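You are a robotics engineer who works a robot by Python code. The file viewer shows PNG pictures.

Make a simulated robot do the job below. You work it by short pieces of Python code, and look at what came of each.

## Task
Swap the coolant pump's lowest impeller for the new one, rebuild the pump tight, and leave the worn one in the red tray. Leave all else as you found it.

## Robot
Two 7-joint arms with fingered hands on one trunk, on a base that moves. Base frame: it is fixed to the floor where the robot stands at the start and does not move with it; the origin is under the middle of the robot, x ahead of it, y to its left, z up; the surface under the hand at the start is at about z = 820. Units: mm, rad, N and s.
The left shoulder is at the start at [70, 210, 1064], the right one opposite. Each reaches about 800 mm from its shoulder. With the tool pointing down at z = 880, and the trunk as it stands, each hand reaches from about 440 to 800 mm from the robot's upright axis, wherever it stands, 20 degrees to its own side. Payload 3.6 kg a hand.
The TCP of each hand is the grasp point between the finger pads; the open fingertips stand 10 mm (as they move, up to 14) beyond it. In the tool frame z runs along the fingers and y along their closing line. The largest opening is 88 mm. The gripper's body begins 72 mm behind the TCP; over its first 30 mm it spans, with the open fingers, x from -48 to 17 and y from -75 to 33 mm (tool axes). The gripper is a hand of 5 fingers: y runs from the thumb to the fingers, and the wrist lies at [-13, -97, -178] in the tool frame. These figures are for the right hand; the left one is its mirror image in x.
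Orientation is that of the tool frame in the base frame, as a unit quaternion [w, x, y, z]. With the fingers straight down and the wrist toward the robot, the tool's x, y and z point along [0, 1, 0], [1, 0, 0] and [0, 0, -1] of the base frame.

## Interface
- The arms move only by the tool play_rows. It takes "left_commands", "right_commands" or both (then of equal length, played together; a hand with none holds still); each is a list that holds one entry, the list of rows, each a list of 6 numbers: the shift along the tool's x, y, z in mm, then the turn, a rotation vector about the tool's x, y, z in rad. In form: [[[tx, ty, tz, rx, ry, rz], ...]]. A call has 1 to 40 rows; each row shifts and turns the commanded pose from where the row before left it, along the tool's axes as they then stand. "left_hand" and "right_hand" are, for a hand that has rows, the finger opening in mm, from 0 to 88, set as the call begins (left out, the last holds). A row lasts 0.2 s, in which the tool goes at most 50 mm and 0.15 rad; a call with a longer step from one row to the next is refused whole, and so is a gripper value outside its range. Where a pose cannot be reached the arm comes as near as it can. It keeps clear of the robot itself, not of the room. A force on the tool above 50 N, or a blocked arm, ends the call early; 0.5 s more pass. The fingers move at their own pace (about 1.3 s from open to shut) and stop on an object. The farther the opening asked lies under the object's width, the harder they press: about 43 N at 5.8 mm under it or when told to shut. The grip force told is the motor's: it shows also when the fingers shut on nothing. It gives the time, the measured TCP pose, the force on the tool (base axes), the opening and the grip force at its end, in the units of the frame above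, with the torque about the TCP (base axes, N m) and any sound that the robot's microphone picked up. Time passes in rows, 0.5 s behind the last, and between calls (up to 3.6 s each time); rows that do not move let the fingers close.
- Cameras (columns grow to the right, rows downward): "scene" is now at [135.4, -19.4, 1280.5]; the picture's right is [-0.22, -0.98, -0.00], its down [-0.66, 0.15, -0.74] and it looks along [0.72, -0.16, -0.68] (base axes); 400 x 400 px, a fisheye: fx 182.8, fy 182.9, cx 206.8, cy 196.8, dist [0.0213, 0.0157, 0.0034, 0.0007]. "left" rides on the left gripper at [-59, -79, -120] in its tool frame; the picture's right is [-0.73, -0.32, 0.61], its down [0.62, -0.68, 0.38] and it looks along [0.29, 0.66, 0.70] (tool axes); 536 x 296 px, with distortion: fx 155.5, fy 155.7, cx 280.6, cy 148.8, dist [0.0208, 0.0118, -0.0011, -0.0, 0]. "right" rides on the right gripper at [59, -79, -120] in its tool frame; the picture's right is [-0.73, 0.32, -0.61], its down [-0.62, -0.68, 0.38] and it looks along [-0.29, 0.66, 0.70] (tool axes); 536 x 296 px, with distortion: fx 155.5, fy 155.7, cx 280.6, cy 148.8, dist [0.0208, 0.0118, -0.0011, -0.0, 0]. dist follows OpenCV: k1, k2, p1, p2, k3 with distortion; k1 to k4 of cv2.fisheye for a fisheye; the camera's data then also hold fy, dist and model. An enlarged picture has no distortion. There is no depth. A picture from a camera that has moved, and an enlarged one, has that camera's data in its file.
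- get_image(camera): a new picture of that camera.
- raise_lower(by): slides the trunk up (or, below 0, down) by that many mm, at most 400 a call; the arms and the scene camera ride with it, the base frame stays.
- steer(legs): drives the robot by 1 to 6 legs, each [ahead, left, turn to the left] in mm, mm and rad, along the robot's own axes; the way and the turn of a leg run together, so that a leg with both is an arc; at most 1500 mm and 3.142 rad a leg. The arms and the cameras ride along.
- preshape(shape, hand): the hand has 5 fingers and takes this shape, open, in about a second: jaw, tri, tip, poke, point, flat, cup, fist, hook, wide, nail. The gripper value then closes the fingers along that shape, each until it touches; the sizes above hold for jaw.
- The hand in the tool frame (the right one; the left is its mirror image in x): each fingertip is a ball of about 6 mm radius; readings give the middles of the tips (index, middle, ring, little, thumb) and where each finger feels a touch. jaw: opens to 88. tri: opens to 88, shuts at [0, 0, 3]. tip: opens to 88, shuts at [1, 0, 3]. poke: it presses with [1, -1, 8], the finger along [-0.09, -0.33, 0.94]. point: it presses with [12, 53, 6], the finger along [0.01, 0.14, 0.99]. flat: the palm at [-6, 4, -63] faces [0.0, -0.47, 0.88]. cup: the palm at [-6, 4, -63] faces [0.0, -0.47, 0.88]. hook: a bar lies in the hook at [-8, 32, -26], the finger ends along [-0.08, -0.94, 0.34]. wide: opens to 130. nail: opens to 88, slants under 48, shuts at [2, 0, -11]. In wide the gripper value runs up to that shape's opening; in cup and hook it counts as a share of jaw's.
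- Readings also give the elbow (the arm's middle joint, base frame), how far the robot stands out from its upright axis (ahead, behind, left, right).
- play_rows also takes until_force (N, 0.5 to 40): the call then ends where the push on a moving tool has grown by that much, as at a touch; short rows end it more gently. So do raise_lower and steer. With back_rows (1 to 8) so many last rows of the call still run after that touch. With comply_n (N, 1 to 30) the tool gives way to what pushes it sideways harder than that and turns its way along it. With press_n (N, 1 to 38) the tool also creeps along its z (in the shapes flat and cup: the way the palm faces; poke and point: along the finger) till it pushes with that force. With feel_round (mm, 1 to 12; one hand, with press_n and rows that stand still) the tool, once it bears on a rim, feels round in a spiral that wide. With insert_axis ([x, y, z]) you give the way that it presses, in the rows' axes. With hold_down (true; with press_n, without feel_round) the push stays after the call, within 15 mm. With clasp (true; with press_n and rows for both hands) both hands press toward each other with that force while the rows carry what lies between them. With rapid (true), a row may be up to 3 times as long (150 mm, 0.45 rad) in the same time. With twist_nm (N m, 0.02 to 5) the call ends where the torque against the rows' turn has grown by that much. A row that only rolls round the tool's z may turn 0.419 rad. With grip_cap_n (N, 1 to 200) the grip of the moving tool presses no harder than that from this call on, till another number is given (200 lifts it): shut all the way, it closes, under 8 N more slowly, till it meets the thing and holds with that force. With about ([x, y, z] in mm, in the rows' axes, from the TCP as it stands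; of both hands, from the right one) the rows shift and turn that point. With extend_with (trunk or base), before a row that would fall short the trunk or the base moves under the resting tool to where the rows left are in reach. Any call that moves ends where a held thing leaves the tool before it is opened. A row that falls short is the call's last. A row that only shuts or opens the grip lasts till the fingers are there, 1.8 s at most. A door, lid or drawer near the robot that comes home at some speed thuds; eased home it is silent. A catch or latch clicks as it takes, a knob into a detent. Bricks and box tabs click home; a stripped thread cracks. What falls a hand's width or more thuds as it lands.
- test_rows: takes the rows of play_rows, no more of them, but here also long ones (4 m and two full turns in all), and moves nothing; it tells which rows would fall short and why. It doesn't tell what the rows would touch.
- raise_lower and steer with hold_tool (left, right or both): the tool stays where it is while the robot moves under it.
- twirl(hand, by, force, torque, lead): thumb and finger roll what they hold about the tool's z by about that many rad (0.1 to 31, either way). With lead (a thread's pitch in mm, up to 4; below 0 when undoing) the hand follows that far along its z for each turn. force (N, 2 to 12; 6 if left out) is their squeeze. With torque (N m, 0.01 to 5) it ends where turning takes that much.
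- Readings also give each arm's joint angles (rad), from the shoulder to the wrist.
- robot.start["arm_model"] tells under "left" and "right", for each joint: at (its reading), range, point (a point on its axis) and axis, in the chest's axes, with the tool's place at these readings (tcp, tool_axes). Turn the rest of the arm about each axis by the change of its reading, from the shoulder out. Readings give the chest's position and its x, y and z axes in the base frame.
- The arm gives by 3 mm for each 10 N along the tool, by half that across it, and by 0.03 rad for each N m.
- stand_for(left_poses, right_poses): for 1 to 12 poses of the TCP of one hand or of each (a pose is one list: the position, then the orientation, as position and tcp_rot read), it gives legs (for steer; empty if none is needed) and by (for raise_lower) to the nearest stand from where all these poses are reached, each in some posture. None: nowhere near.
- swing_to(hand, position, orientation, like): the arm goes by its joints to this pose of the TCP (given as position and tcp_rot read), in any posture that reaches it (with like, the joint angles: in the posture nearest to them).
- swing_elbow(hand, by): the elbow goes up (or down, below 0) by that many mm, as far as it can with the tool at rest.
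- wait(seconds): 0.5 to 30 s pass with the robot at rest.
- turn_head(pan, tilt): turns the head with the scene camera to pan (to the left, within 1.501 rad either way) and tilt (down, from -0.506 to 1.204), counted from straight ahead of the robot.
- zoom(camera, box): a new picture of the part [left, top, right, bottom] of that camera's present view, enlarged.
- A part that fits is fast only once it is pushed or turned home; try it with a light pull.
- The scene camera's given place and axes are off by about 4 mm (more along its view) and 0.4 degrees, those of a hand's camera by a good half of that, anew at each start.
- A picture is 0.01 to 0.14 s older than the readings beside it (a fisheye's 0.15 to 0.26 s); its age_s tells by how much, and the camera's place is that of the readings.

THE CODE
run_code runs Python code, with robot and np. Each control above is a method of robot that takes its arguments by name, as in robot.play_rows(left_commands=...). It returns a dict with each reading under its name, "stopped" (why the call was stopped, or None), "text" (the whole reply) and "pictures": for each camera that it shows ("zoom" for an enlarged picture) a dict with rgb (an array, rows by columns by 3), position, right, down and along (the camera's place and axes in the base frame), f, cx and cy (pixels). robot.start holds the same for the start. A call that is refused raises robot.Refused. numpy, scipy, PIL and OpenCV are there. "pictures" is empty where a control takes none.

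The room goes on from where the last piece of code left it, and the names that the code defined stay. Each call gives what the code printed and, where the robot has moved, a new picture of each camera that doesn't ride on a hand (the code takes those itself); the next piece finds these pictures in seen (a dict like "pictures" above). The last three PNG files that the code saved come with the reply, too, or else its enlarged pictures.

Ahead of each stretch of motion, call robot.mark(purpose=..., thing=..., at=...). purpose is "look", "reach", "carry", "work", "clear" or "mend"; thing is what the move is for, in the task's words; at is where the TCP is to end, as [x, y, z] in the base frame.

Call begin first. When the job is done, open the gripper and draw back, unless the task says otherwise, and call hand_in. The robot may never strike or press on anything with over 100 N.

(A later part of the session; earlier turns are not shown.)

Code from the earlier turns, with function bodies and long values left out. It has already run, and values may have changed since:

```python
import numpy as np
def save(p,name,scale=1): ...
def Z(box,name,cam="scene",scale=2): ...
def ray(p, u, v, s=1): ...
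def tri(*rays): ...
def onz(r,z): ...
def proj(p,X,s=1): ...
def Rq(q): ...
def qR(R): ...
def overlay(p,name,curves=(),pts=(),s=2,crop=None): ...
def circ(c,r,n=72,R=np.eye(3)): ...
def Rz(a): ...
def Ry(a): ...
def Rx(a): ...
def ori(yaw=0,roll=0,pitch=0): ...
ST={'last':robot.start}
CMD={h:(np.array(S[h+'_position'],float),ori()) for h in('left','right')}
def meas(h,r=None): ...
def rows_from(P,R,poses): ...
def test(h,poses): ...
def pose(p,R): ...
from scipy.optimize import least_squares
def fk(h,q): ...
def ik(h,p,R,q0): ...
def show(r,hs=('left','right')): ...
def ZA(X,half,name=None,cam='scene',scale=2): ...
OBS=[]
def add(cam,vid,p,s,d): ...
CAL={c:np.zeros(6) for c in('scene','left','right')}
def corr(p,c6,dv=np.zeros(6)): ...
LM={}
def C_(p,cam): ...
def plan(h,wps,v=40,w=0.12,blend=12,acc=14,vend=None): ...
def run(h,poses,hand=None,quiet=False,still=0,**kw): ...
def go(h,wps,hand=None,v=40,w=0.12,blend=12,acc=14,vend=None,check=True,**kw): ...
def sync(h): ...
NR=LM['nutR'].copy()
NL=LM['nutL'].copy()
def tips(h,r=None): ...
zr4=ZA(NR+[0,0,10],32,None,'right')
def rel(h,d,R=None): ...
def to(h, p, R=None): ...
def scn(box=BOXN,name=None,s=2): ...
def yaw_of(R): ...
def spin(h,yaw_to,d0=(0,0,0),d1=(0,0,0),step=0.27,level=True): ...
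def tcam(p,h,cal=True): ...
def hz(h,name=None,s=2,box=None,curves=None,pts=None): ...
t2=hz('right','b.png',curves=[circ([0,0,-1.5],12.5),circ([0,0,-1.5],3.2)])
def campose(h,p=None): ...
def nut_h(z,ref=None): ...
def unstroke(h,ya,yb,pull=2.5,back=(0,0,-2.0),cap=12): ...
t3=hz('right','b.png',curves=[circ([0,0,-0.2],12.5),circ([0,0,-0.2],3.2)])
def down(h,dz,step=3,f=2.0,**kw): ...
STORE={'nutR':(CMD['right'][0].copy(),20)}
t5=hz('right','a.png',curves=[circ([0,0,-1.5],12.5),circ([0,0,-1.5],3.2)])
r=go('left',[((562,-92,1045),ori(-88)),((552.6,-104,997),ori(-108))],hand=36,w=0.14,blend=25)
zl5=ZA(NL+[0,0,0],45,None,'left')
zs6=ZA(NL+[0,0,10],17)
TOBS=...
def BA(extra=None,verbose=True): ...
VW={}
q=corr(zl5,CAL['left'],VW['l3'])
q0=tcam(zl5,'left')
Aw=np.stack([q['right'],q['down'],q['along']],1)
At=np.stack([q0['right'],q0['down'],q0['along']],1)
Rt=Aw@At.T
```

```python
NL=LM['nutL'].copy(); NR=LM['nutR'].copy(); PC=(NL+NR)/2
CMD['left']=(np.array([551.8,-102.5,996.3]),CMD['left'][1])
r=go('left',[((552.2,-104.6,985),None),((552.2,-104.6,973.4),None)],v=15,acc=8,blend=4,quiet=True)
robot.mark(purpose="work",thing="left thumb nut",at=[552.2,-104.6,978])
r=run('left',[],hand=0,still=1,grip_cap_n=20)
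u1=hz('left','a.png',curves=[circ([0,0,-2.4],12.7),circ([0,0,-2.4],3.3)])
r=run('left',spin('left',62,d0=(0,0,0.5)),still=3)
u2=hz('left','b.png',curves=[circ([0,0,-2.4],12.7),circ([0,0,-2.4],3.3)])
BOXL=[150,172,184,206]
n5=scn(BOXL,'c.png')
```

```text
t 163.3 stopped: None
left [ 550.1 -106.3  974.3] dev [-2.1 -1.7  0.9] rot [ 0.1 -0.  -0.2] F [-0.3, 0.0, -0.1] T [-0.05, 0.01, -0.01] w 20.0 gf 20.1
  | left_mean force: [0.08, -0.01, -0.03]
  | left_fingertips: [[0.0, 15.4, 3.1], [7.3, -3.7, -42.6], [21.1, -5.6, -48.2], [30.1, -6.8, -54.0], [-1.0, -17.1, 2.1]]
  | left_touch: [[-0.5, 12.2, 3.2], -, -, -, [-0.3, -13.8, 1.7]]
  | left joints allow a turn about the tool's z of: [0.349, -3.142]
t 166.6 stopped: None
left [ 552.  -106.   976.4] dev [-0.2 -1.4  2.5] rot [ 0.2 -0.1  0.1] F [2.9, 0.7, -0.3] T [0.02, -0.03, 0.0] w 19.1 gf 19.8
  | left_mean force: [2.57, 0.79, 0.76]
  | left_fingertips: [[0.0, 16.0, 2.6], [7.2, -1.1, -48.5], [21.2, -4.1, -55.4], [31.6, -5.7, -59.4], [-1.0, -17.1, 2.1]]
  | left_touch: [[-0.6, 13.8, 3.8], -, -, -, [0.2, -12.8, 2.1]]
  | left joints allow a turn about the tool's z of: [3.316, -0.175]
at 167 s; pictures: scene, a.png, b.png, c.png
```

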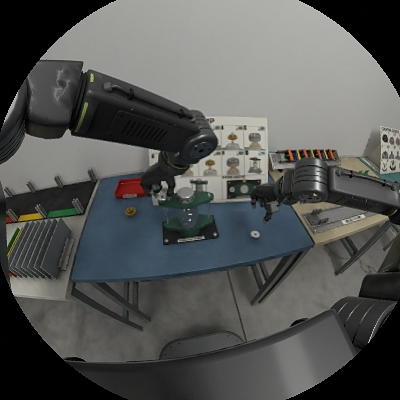

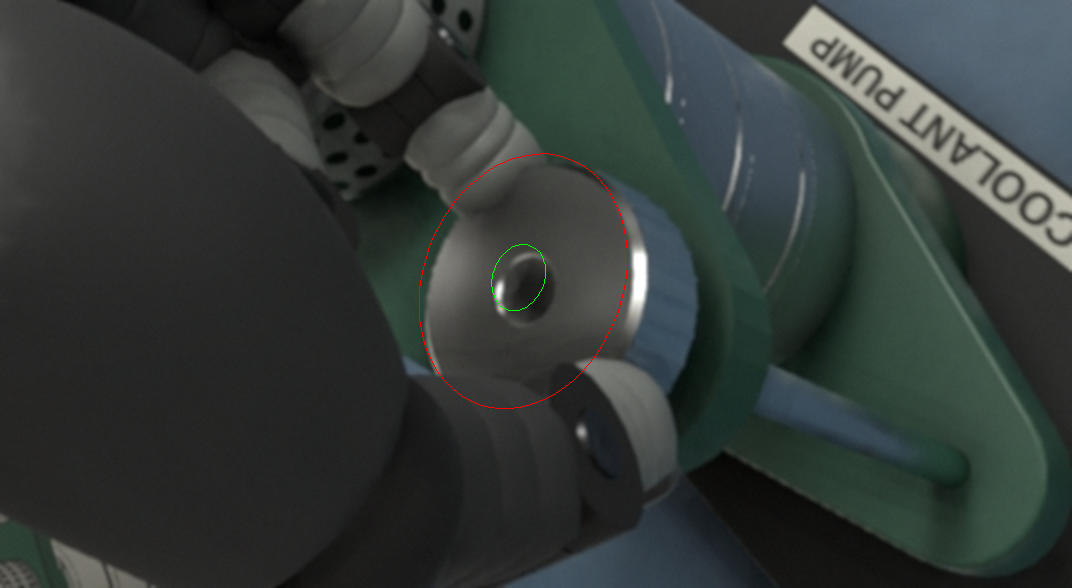

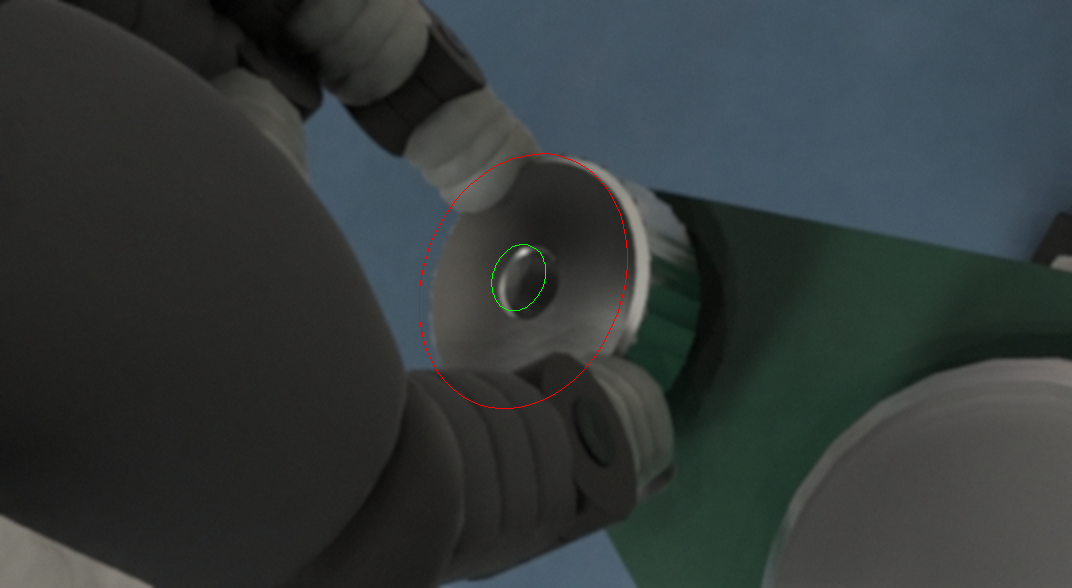

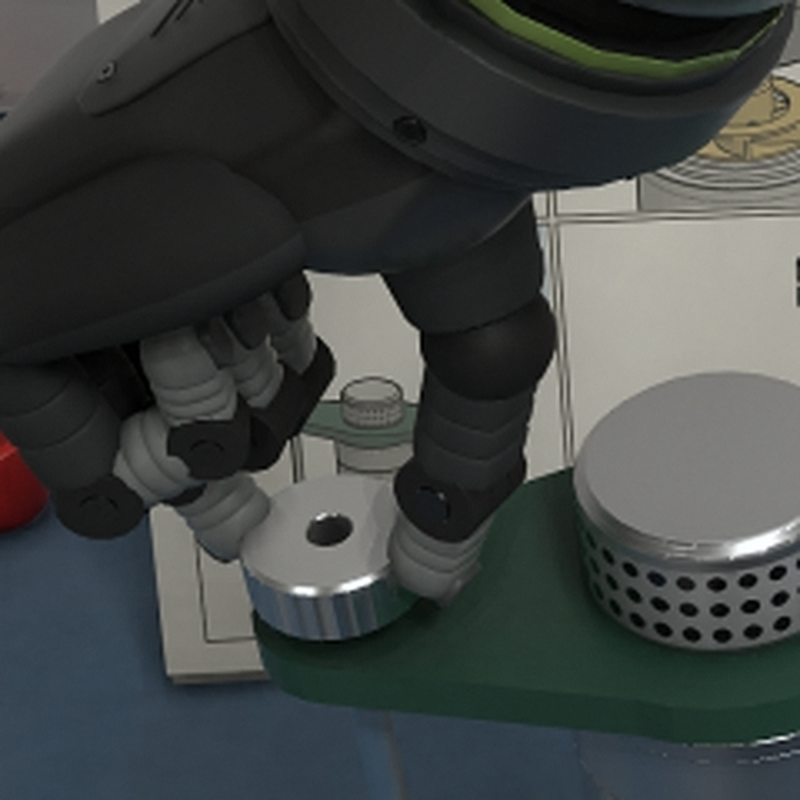

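```python
NSL=1
for i in range(3):
    r=unstroke('left',-108,62,pull=0.5,back=(0,0,-0.8 if i==0 else 0)); NSL+=1
    if r['stopped']: break
n5=scn(BOXL,'a.png')
if not r['stopped']:
  for i in range(7):
    r=unstroke('left',-108,62,pull=2.5,back=(0,0,0 if i==0 else -2)); NSL+=1
    if r['stopped'] or r['left_mean force'][2]>-0.8: break
print(NSL)
u2=hz('left','b.png',curves=[circ([0,0,-2.4],12.7),circ([0,0,-2.4],3.3)])
n5=scn(BOXL,'c.png')
```

```text
t 174.8 meanF [1.92, 2.18, 0.1] gf 11.5 tips0 [-1.2 -1.9  2. ] tips1 [-0.1 -1.   3.1] cam [ 551.1 -105.6  971.2] [ 553.7 -104.9  973.7] cmd [ 552.2 -104.6  973.6] None
t 183.0 meanF [1.62, 2.06, 0.29] gf 12.0 tips0 [ 0.2 -1.2  3.5] tips1 [ 0.2 -0.4  3.6] cam [ 550.6 -103.9  973.4] [ 551.7 -103.9  974.5] cmd [ 552.2 -104.6  974.1] None
t 191.2 meanF [-0.6, 0.78, -0.1] gf 12.4 tips0 [-0.3 -0.8  2.5] tips1 [-0.9 -0.4  2.7] cam [ 551.  -104.6  973.2] [ 551.4 -104.4  975.2] cmd [ 552.2 -104.6  974.6] None
t 199.4 meanF [3.55, -0.01, -1.88] gf 12.3 tips0 [-0.1 -1.7  3.4] tips1 [-0.7 -2.2  3.7] cam [ 550.5 -103.9  976.2] [ 553.6 -105.3  977.8] cmd [ 552.2 -104.6  977.1] None
t 207.2 meanF [2.48, 0.63, -3.52] gf 11.9 tips0 [-0.2 -0.3  2. ] tips1 [0.4 0.8 3.2] cam [ 551.1 -103.9  974.9] [ 552.6 -105.4  977.2] cmd [ 552.2 -104.6  977.6] None
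t 215.4 meanF [2.67, 3.21, -1.82] gf 12.3 tips0 [-0.1 -0.7  3.5] tips1 [ 0.7 -1.   3.6] cam [ 550.7 -104.8  975.3] [ 552.7 -105.4  976.7] cmd [ 552.2 -104.6  978.1] None
t 223.3 meanF [-0.13, 1.42, -2.94] gf 12.0 tips0 [-0.2 -0.7  2.8] tips1 [-1.4 -0.5  3.3] cam [ 552.2 -103.4  975.3] [ 551.7 -104.4  977.6] cmd [ 552.2 -104.6  978.6] None
t 231.5 meanF [2.71, 0.79, -0.69] gf 11.6 tips0 [-0.9 -0.8  2.5] tips1 [-0.8 -1.   2.8] cam [ 551.7 -104.6  975.9] [ 553.5 -105.8  979.2] cmd [ 552.2 -104.6  979.1] None
9
at 232 s; pictures: scene, a.png, b.png, c.png
```

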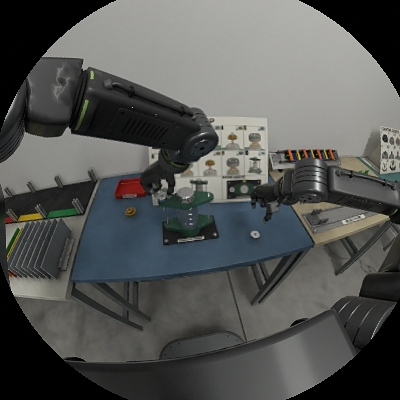

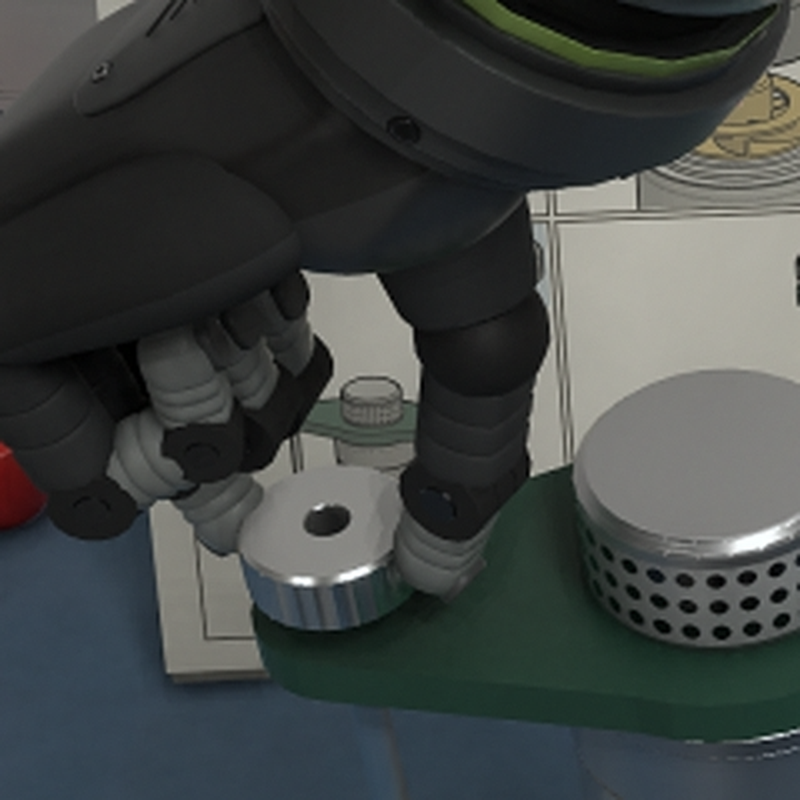

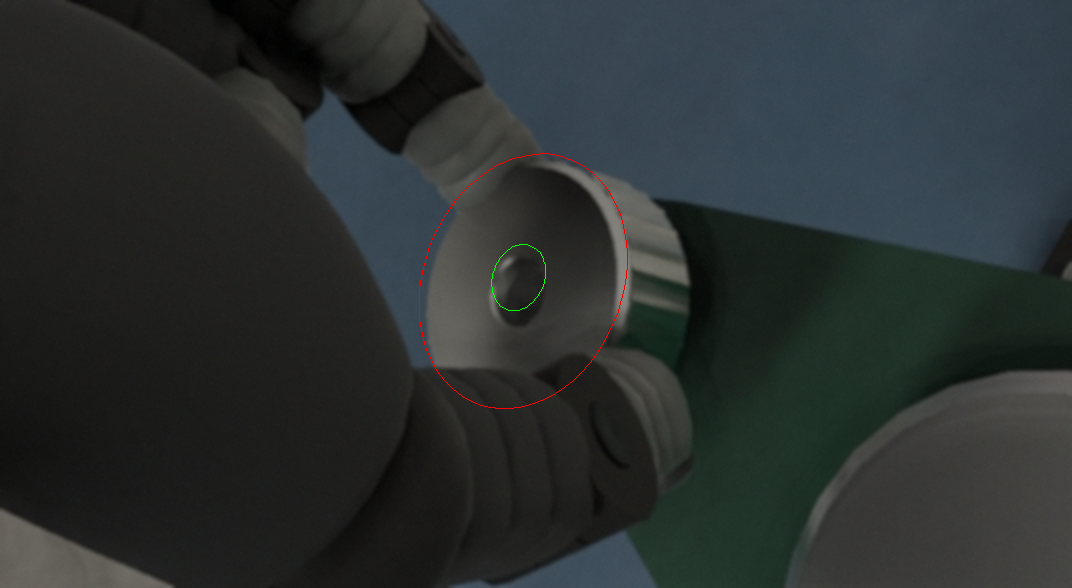

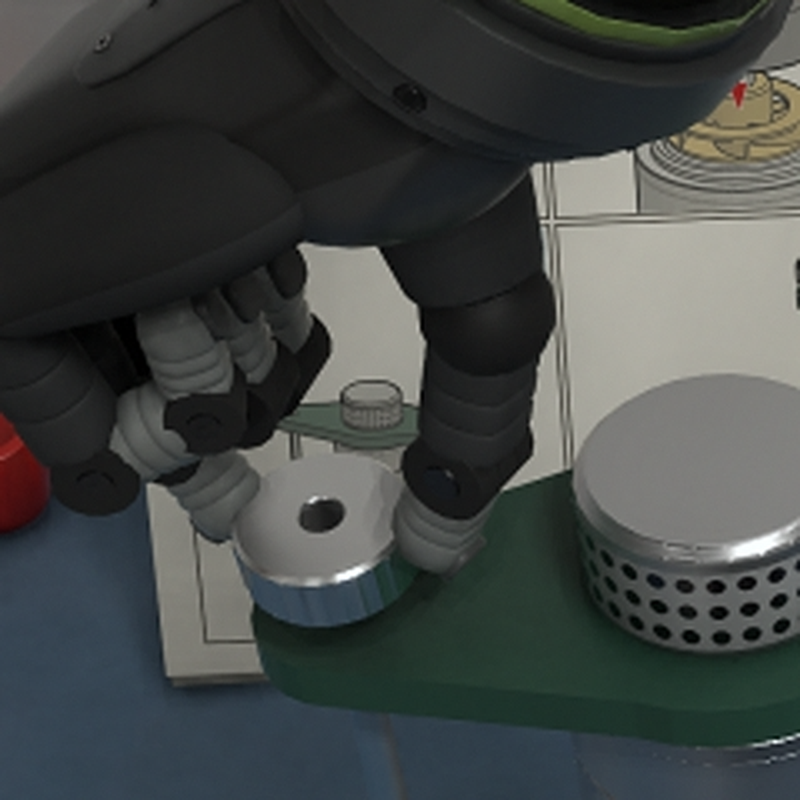

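```python
robot.mark(purpose="carry",thing="left thumb nut",at=[470,20,837])
P,R=CMD['left']
r=run('left',[(P+[1.0,0.3,0.5],R),(P+[1.2,0.3,2.5],R),(P+[1.2,0.3,5],R),(P+[1.2,0.3,9],R),(P+[1.2,0.3,14],R)],until_force=7)
u2=hz('left','b.png',curves=[circ([0,0,-2.4],12.7),circ([0,0,-2.4],3.3)])
n5=scn(BOXL,'c.png')
```

```text
t 233.2 stopped: None
left [ 552.6 -105.8  994.1] dev [-0.8 -1.5  1. ] rot [ 0.4  0.3 -0.1] F [-0.2, -0.5, -0.1] T [0.04, -0.04, -0.02] w 21.3 gf 11.8
  | left_fingertips: [[0.2, 14.9, 3.4], [6.7, -2.1, -48.4], [21.3, -2.9, -55.2], [30.5, -4.9, -59.1], [0.6, -16.6, 2.0]]
  | left_touch: [[1.3, 12.4, 2.5], -, -, -, [1.6, -12.9, 1.9]]
  | left joints allow a turn about the tool's z of: [3.316, -0.175]
at 233 s; pictures: scene, b.png, c.png
```

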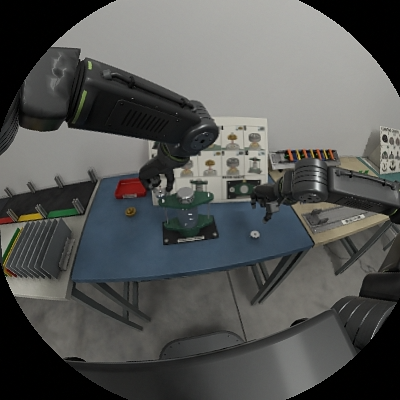

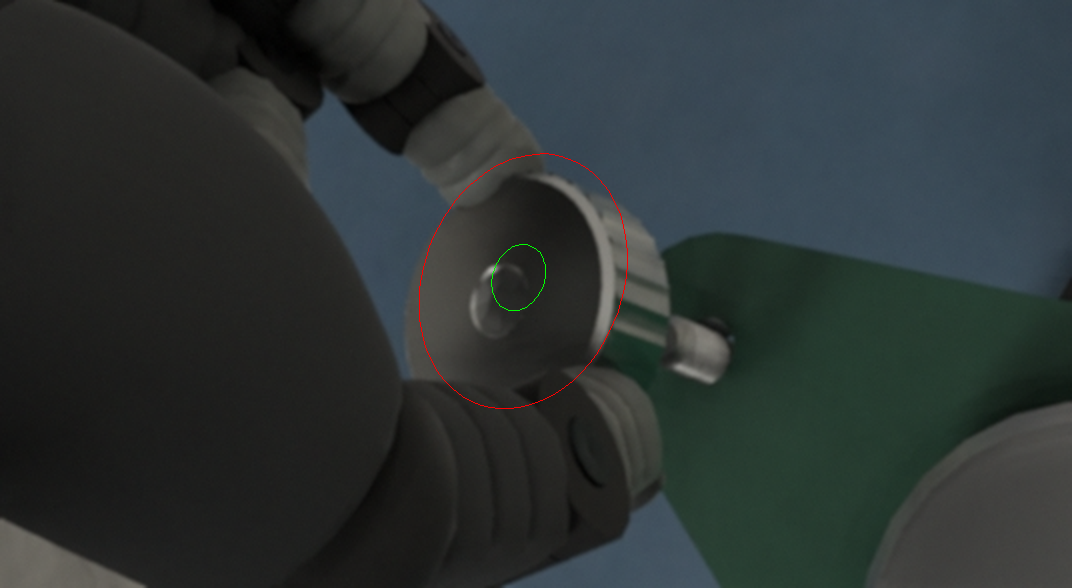

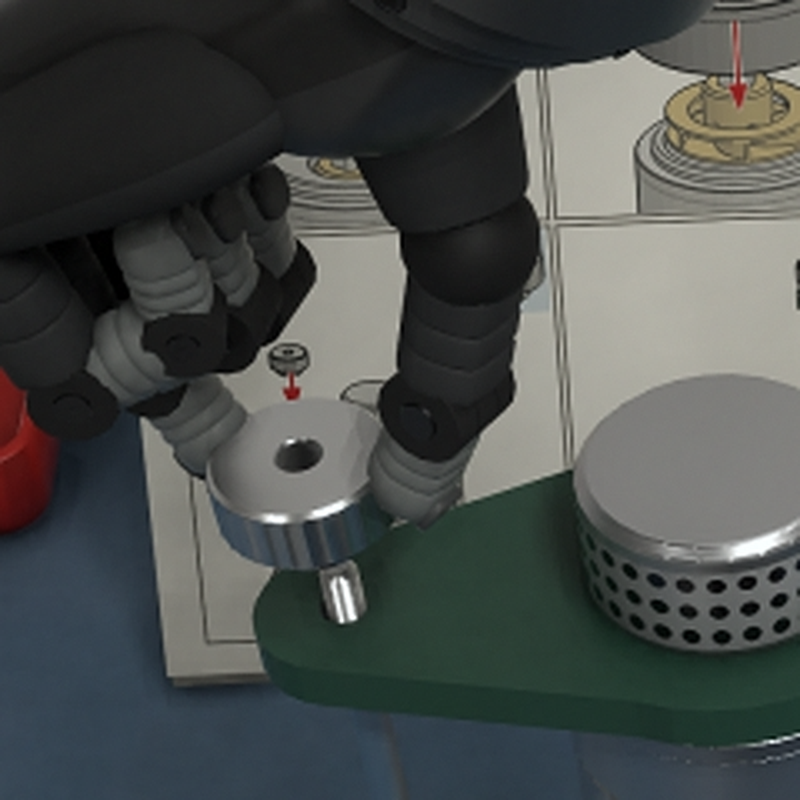

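```python
P,R=CMD['left']
r=go('left',[(P+[0,8,8],ori(58)),((505,-35,975),ori(20)),((490,-18,900),ori(2)),((490,-18,845),ori(0))],w=0.14,blend=20,quiet=True)
r=down('left',16,step=2.5,f=2.5)
u3=hz('left','a.png',curves=[circ([0,0,-2.4],12.7),circ([0,0,-2.4],3.3)])
print(CMD['left'][0])
```

```text
t 237.9 stopped: stopped in row 7 (left hand): the force on the tool changed by as much as was asked; the commanded pose now lies on the row's line, as far along as the tool got
left [489.8 -17.8 836. ] dev [0. 0. 0.] rot [0. 0. 0.] F [0.1, -0.7, 0.8] T [0.0, 0.0, -0.02] w 21.3 gf 12.1
  | left_fingertips: [[0.0, 14.0, 2.4], [6.7, -2.1, -48.4], [21.3, -2.9, -55.2], [30.5, -4.9, -59.1], [-0.1, -17.1, 1.0]]
  | left_touch: [[0.7, 11.3, 2.4], -, -, -, [0.7, -14.5, 1.6]]
  | left joints allow a turn about the tool's z of: [0.873, -1.92]
  | stopped in row 7 (left hand): the force on the tool changed by as much as was asked; the commanded pose now lies on the row's line, as far along as the tool got
[490.  -18.  836.4]
at 238 s; pictures: scene, a.png
```

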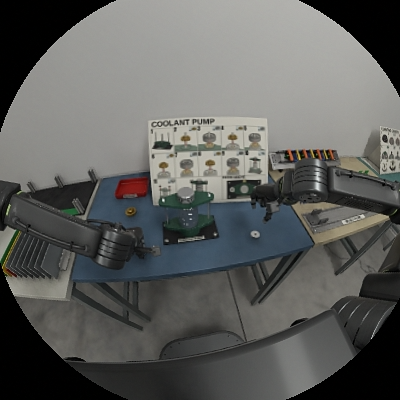

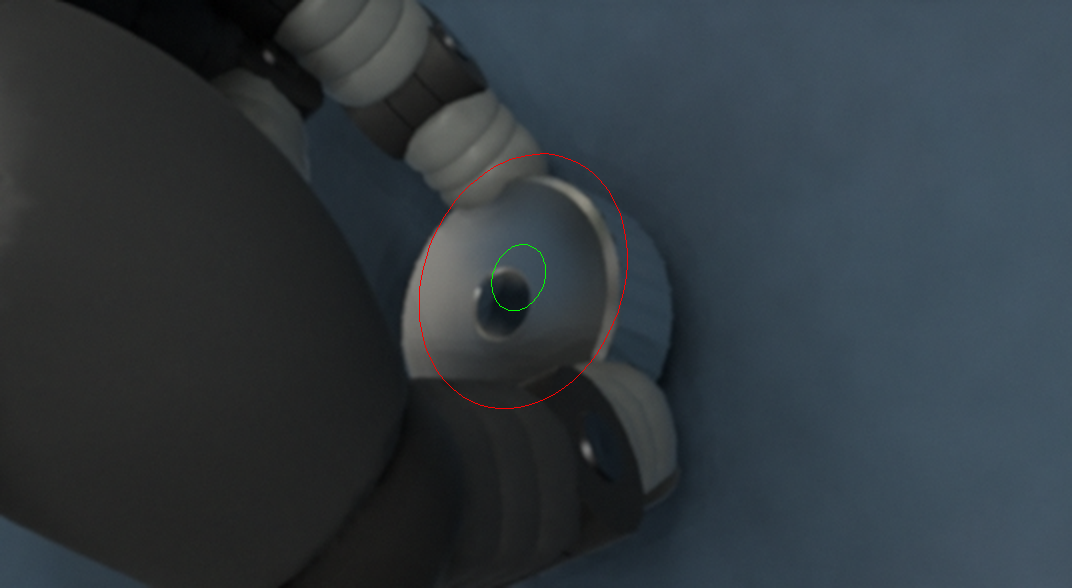

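```python
robot.mark(purpose="clear",thing="left thumb nut",at=[490,-18,880])
r=run('left',[],hand=42,still=1,quiet=True)
u4=hz('left','a.png',curves=[circ([0,0,-2.4],12.7),circ([0,0,-2.4],3.3)])
STORE['nutL']=(CMD['left'][0].copy(),0)
r=go('left',[((490,-18,890),None)],quiet=True)
robot.mark(purpose="reach",thing="head plate",at=[PC[0],PC[1],973])
r=robot.preshape(shape="tri",hand="left"); show(r,['left'])
YP=np.degrees(np.arctan2(-(NL-NR)[0],(NL-NR)[1])); print(YP,PC)
r=go('left',[((500,-30,1010),None),((PC[0],PC[1],1030),ori(YP)),((PC[0],PC[1],1000),ori(YP))],hand=62,blend=25)
print(campose('left')[0])
u5=hz('left','b.png',curves=[circ([0,0,1000-982.4],20),circ([0,0,1000-961],22)],pts=np.array(r['left_fingertips']),box=[215,130,385,230],s=3)
```

```text
t 241.6 stopped: None
left [488.7 -19.9 888.4] dev [-1.3 -1.9 -1.6] rot [ 0.1 -0.1 -0.2] F [0.6, -0.4, -0.1] T [0.0, 0.02, 0.03] w 80.9 gf 0.1
  | left_fingertips: [[-6.9, 50.1, 2.8], [7.5, 45.6, 3.3], [21.1, -5.9, -46.9], [30.2, -6.7, -52.3], [0.1, -49.1, 0.8]]
-2.261574045055206 [ 549.8 -164.5  975.8]
t 244.4 stopped: None
left [ 548.4 -165.9  998.5] dev [-1.4 -1.4 -1.5] rot [0.1 0.2 0.2] F [-1.1, -0.3, -0.7] T [-0.01, 0.01, -0.01] w 62.1 gf 0.1
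  | left_fingertips: [[-7.0, 37.0, 3.9], [6.6, 36.5, 3.0], [20.3, -5.3, -45.5], [30.2, -6.7, -52.3], [0.6, -37.7, 1.9]]
  | left joints allow a turn about the tool's z of: [2.269, -0.873]
[ 548.5 -164.3  997. ]
at 244 s; pictures: scene, a.png, b.png
```

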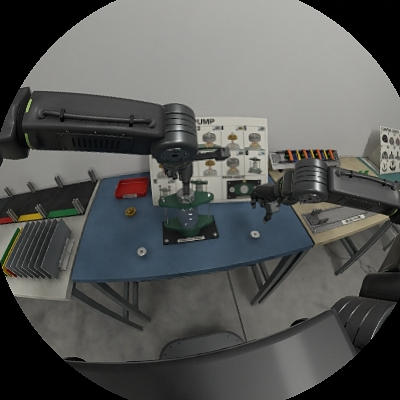

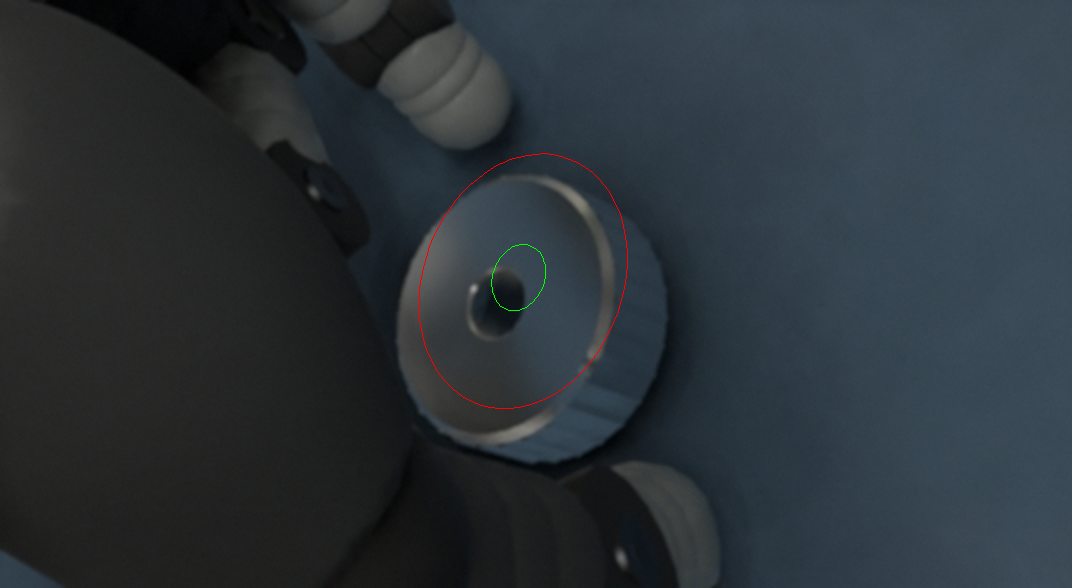

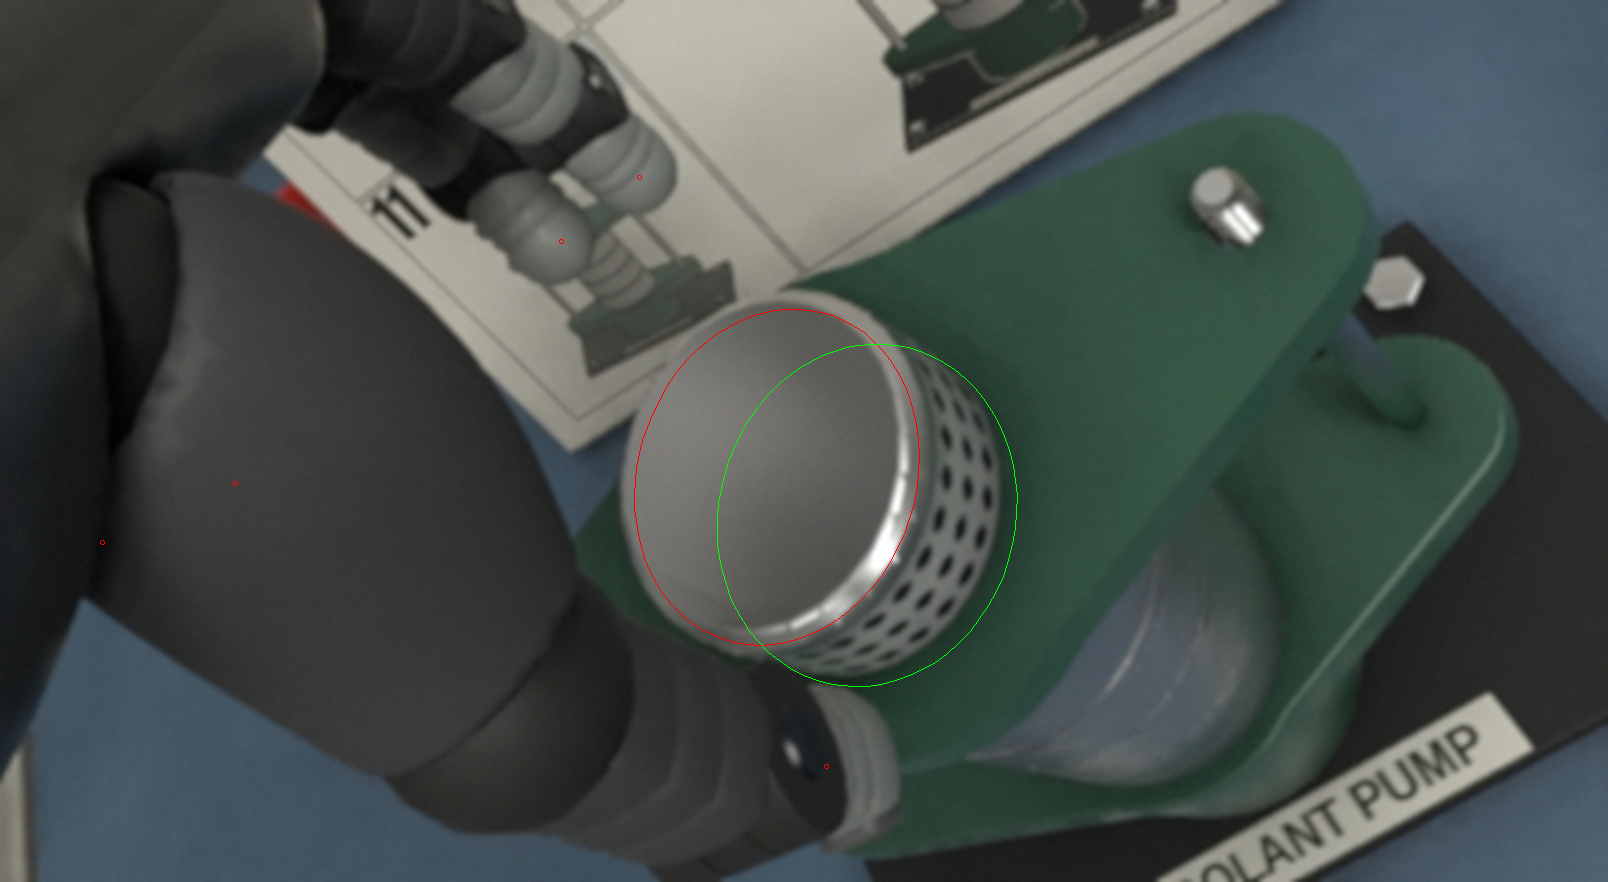

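```python
DIFF={'left':[np.array(x) for x in[(0.8,-1,1.2),(-1,-0.2,0.5),(-0.1,-1.6,1.5)]],'right':[np.array(x) for x in[(-0.2,1.1,-1.4),(-0.8,0.4,-1.1)]]}
VAR={'left':np.ones(3)*1.0,'right':np.ones(3)*1.0}
def est(h):
    c=campose(h)[0]; m=meas(h)[0]; DIFF[h].append(m-c); b=np.sum(DIFF[h],0)/(len(DIFF[h])+2)
    return (c+m-b)/2
def upd(h):
    z=est(h); VAR[h]=VAR[h]+0.04; K=VAR[h]/(VAR[h]+0.5); P,R=CMD[h]
    CMD[h]=(P+K*(z-P),R); VAR[h]=VAR[h]*(1-K); return z-P
def down(h,dz,step=3,f=2.0,dirn=(0,0,-1),**kw):
    P,R=CMD[h]; n=int(np.ceil(dz/step)); dirn=np.array(dirn,float)
    poses=[(P+dirn*dz*(i+1)/n,R) for i in range(n)]
    r=run(h,poses,until_force=f,**kw)
    if r['stopped']:
        Pm=est(h); CMD[h]=(P+dirn*((Pm-P)@dirn),R); VAR[h][2]=0.7
    return r
print(upd('left'),CMD['left'][0])
r=go('left',[((PC[0],PC[1],985),None),((PC[0],PC[1],973),None)],v=15,acc=8,blend=4,quiet=True); print(upd('left'))
r=run('left',[],hand=0,still=1,grip_cap_n=22)
HBW=[215,130,385,230]
hd0=hz('left','a.png',curves=[circ([0,0,973-982.4],20),circ([0,0,973-961],22)],box=HBW,s=2)
HEADPICK=CMD['left'][0].copy()
robot.mark(purpose="carry",thing="head plate",at=[500,105,850])
r=down('left',26,step=4,f=12,dirn=(0,0,1))
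hd1=hz('left','b.png',curves=[circ([0,0,973-982.4],20),circ([0,0,973-961],22)],box=HBW,s=2)
ZA((PC[0],PC[1],960),32,'c.png')
```

```text
[-1.3 -0.2 -2.6] [ 548.9 -164.7  998.2]
[ 0.7  0.1 -0.1]
t 247.3 stopped: None
left [ 549.9 -165.   973.2] dev [-0.2 -0.5  0.3] rot [0.  0.2 0.2] F [-0.7, 0.9, -0.2] T [0.01, -0.02, 0.01] w 36.0 gf 15.4
  | left_mean force: [0.18, -0.07, 0.28]
  | left_fingertips: [[-6.5, 24.3, 2.5], [6.7, 24.3, 3.1], [21.2, -5.7, -48.3], [30.1, -7.1, -54.3], [-0.3, -25.7, 2.0]]
  | left_touch: [[-7.4, 20.2, 3.0], [7.4, 21.3, 2.4], -, -, [0.7, -21.7, 1.3]]
  | left joints allow a turn about the tool's z of: [2.269, -0.873]
t 249.3 stopped: None
left [ 551.  -165.6  999.3] dev [ 0.9 -1.1  0.4] rot [0.  0.2 0.2] F [0.1, 0.1, -2.5] T [-0.01, 0.01, 0.0] w 32.5 gf 22.3
  | left_fingertips: [[-6.8, 23.3, 2.0], [6.7, 24.3, 3.1], [21.2, -3.9, -55.0], [30.6, -4.1, -59.1], [-0.2, -24.7, 2.4]]
  | left_touch: [[-7.1, 20.0, 2.1], [7.3, 20.6, 2.7], -, -, [0.2, -22.1, 1.4]]
  | left joints allow a turn about the tool's z of: [2.094, -0.873]
at 249 s; pictures: scene, a.png, b.png, c.png
```

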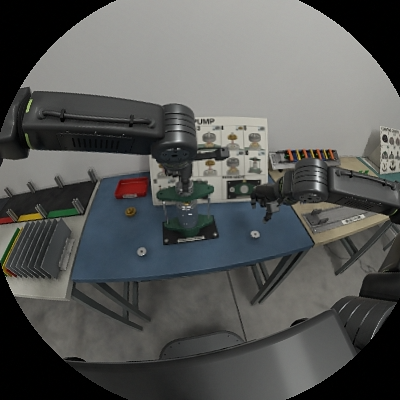

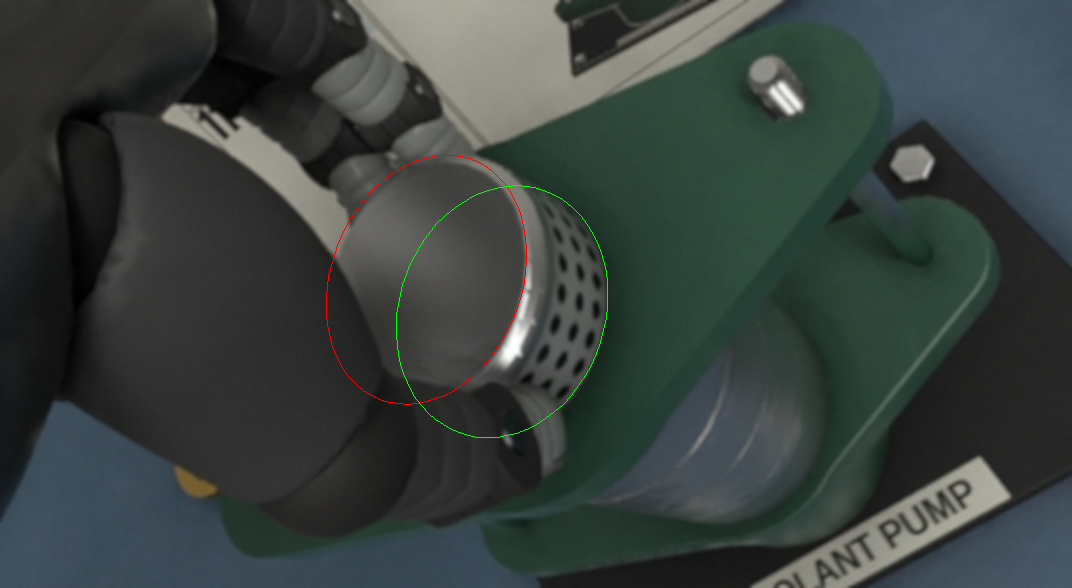

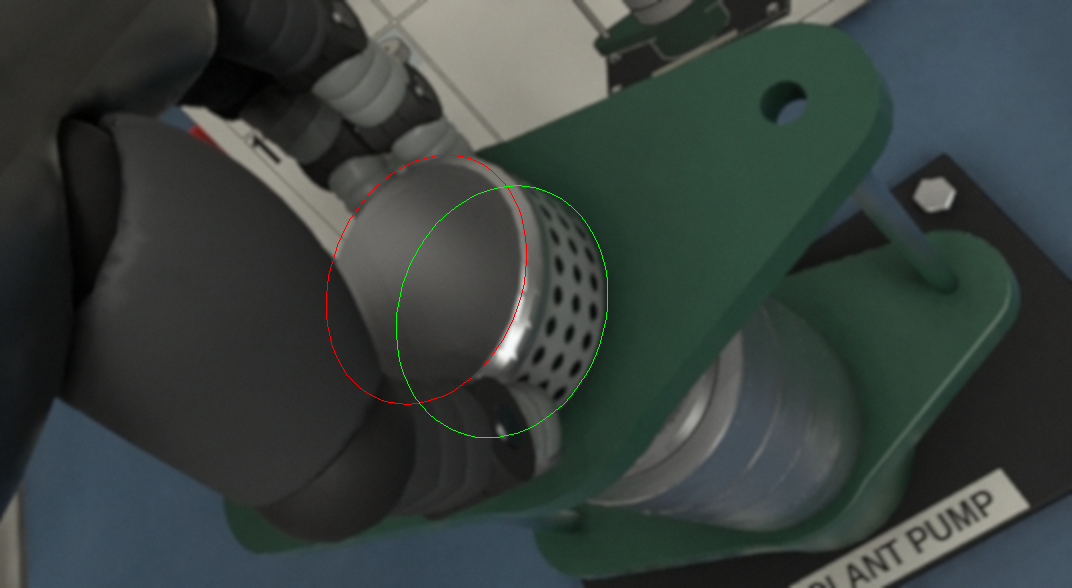

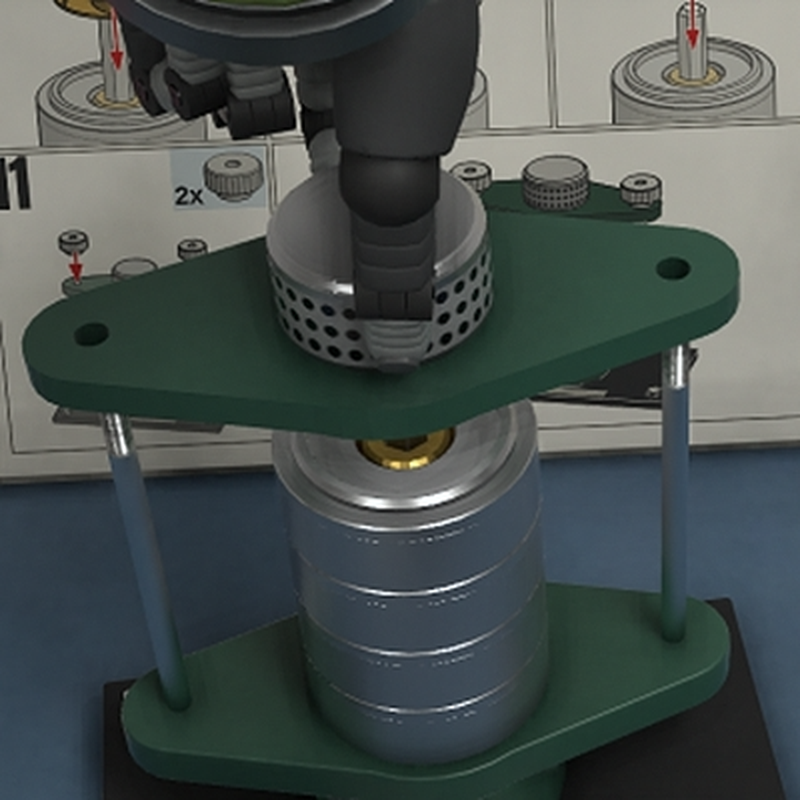

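```python
P,R=CMD['left']
r=go('left',[(P+[0,0,14],R),((520,20,1005),R),((500,105,930),R),((500,105,858),R)],blend=25,quiet=True); upd('left')
r=down('left',20,step=2.5,f=3.5)
hd2=hz('left','a.png',curves=[circ([0,0,973-982.4],20),circ([0,0,973-961],22)],box=HBW,s=2)
print(CMD['left'][0])
zp=ZA((PC[0],PC[1],945),17,'b.png')
```

```text
t 254.5 stopped: stopped in row 7 (left hand): the force on the tool changed by as much as was asked; the commanded pose now lies on the row's line, as far along as the tool got
left [499.1 104.5 847.5] dev [0. 0. 0.] rot [0. 0. 0.] F [-0.2, -0.7, -0.5] T [0.03, 0.0, 0.02] w 32.0 gf 21.9
  | left_fingertips: [[-6.8, 23.3, 2.0], [7.6, 23.7, 3.5], [21.2, -3.9, -55.0], [30.6, -4.1, -59.1], [-0.6, -25.0, 2.1]]
  | left_touch: [[-6.8, 19.9, 2.8], [7.0, 21.0, 3.7], -, -, [-0.5, -22.3, 2.2]]
  | left joints allow a turn about the tool's z of: [2.793, -1.92]
  | stopped in row 7 (left hand): the force on the tool changed by as much as was asked; the commanded pose now lies on the row's line, as far along as the tool got
[499.6 105.1 846.4]
at 254 s; pictures: scene, a.png, b.png
```

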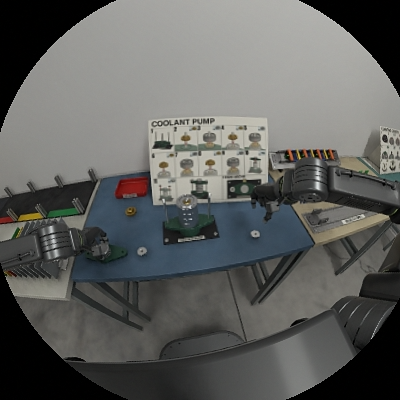

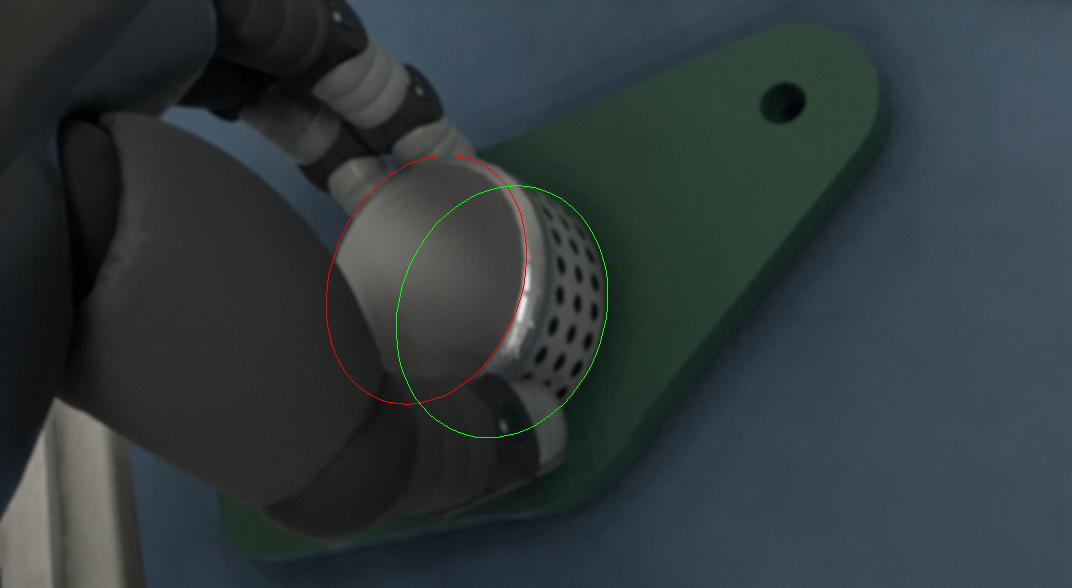

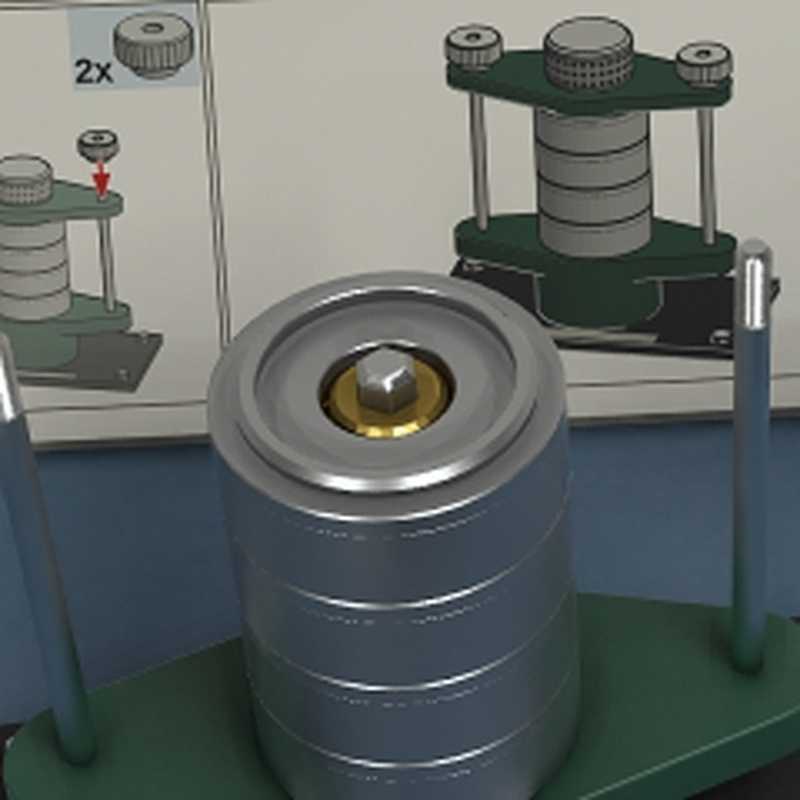

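```python
robot.mark(purpose="clear",thing="head plate",at=[510,90,915])
r=run('left',[],hand=62,still=1,quiet=True)
hd3=hz('left',None,box=HBW)
STORE['head']=(CMD['left'][0].copy(),YP)
r=go('left',[((500,105,880),None),((515,85,930),None)],quiet=True); upd('left')
robot.mark(purpose="reach",thing="casing 4",at=[PC[0],PC[1],944])
r=robot.preshape(shape="tri",hand="right"); ST['last']=r; upd('right')
r=go('right',[((500,-335,1000),None),((PC[0],PC[1]-10,1020),ori(YP)),((PC[0],PC[1],975),ori(YP))],hand=74,blend=25); print(upd('right'),CMD['right'][0])
def tcirc(h,c,r_,n=72):
    P,R=CMD[h]; return (circ(c,r_,n)-P)@R
HBR=[150,130,320,230]
c0=hz('right','a.png',curves=[tcirc('right',[PC[0],PC[1],949],29),tcirc('right',[PC[0],PC[1],949],11),tcirc('right',[PC[0],PC[1],957],2.5),tcirc('right',[NL[0],NL[1],970],2)],pts=np.array(r['right_fingertips']),box=HBR,s=3)
c1=hz('right','b.png',box=[232,165,290,205],s=2)
```

```text
t 263.4 stopped: None
right [ 548.8 -163.2  974.2] dev [-1.   1.3 -0.8] rot [0.3 0.2 0.2] F [0.6, -0.3, 0.2] T [0.01, 0.01, 0.04] w 72.4 gf 0.0
  | right_fingertips: [[8.4, 42.6, 3.1], [-7.6, 42.6, 2.5], [-21.3, -6.5, -47.0], [-30.9, -6.6, -52.3], [0.0, -43.0, 2.4]]
  | right joints allow a turn about the tool's z of: [1.396, -2.269]
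[-0.   1.3  0.3] [ 549.8 -164.   975.1]
at 263 s; pictures: scene, a.png, b.png
```

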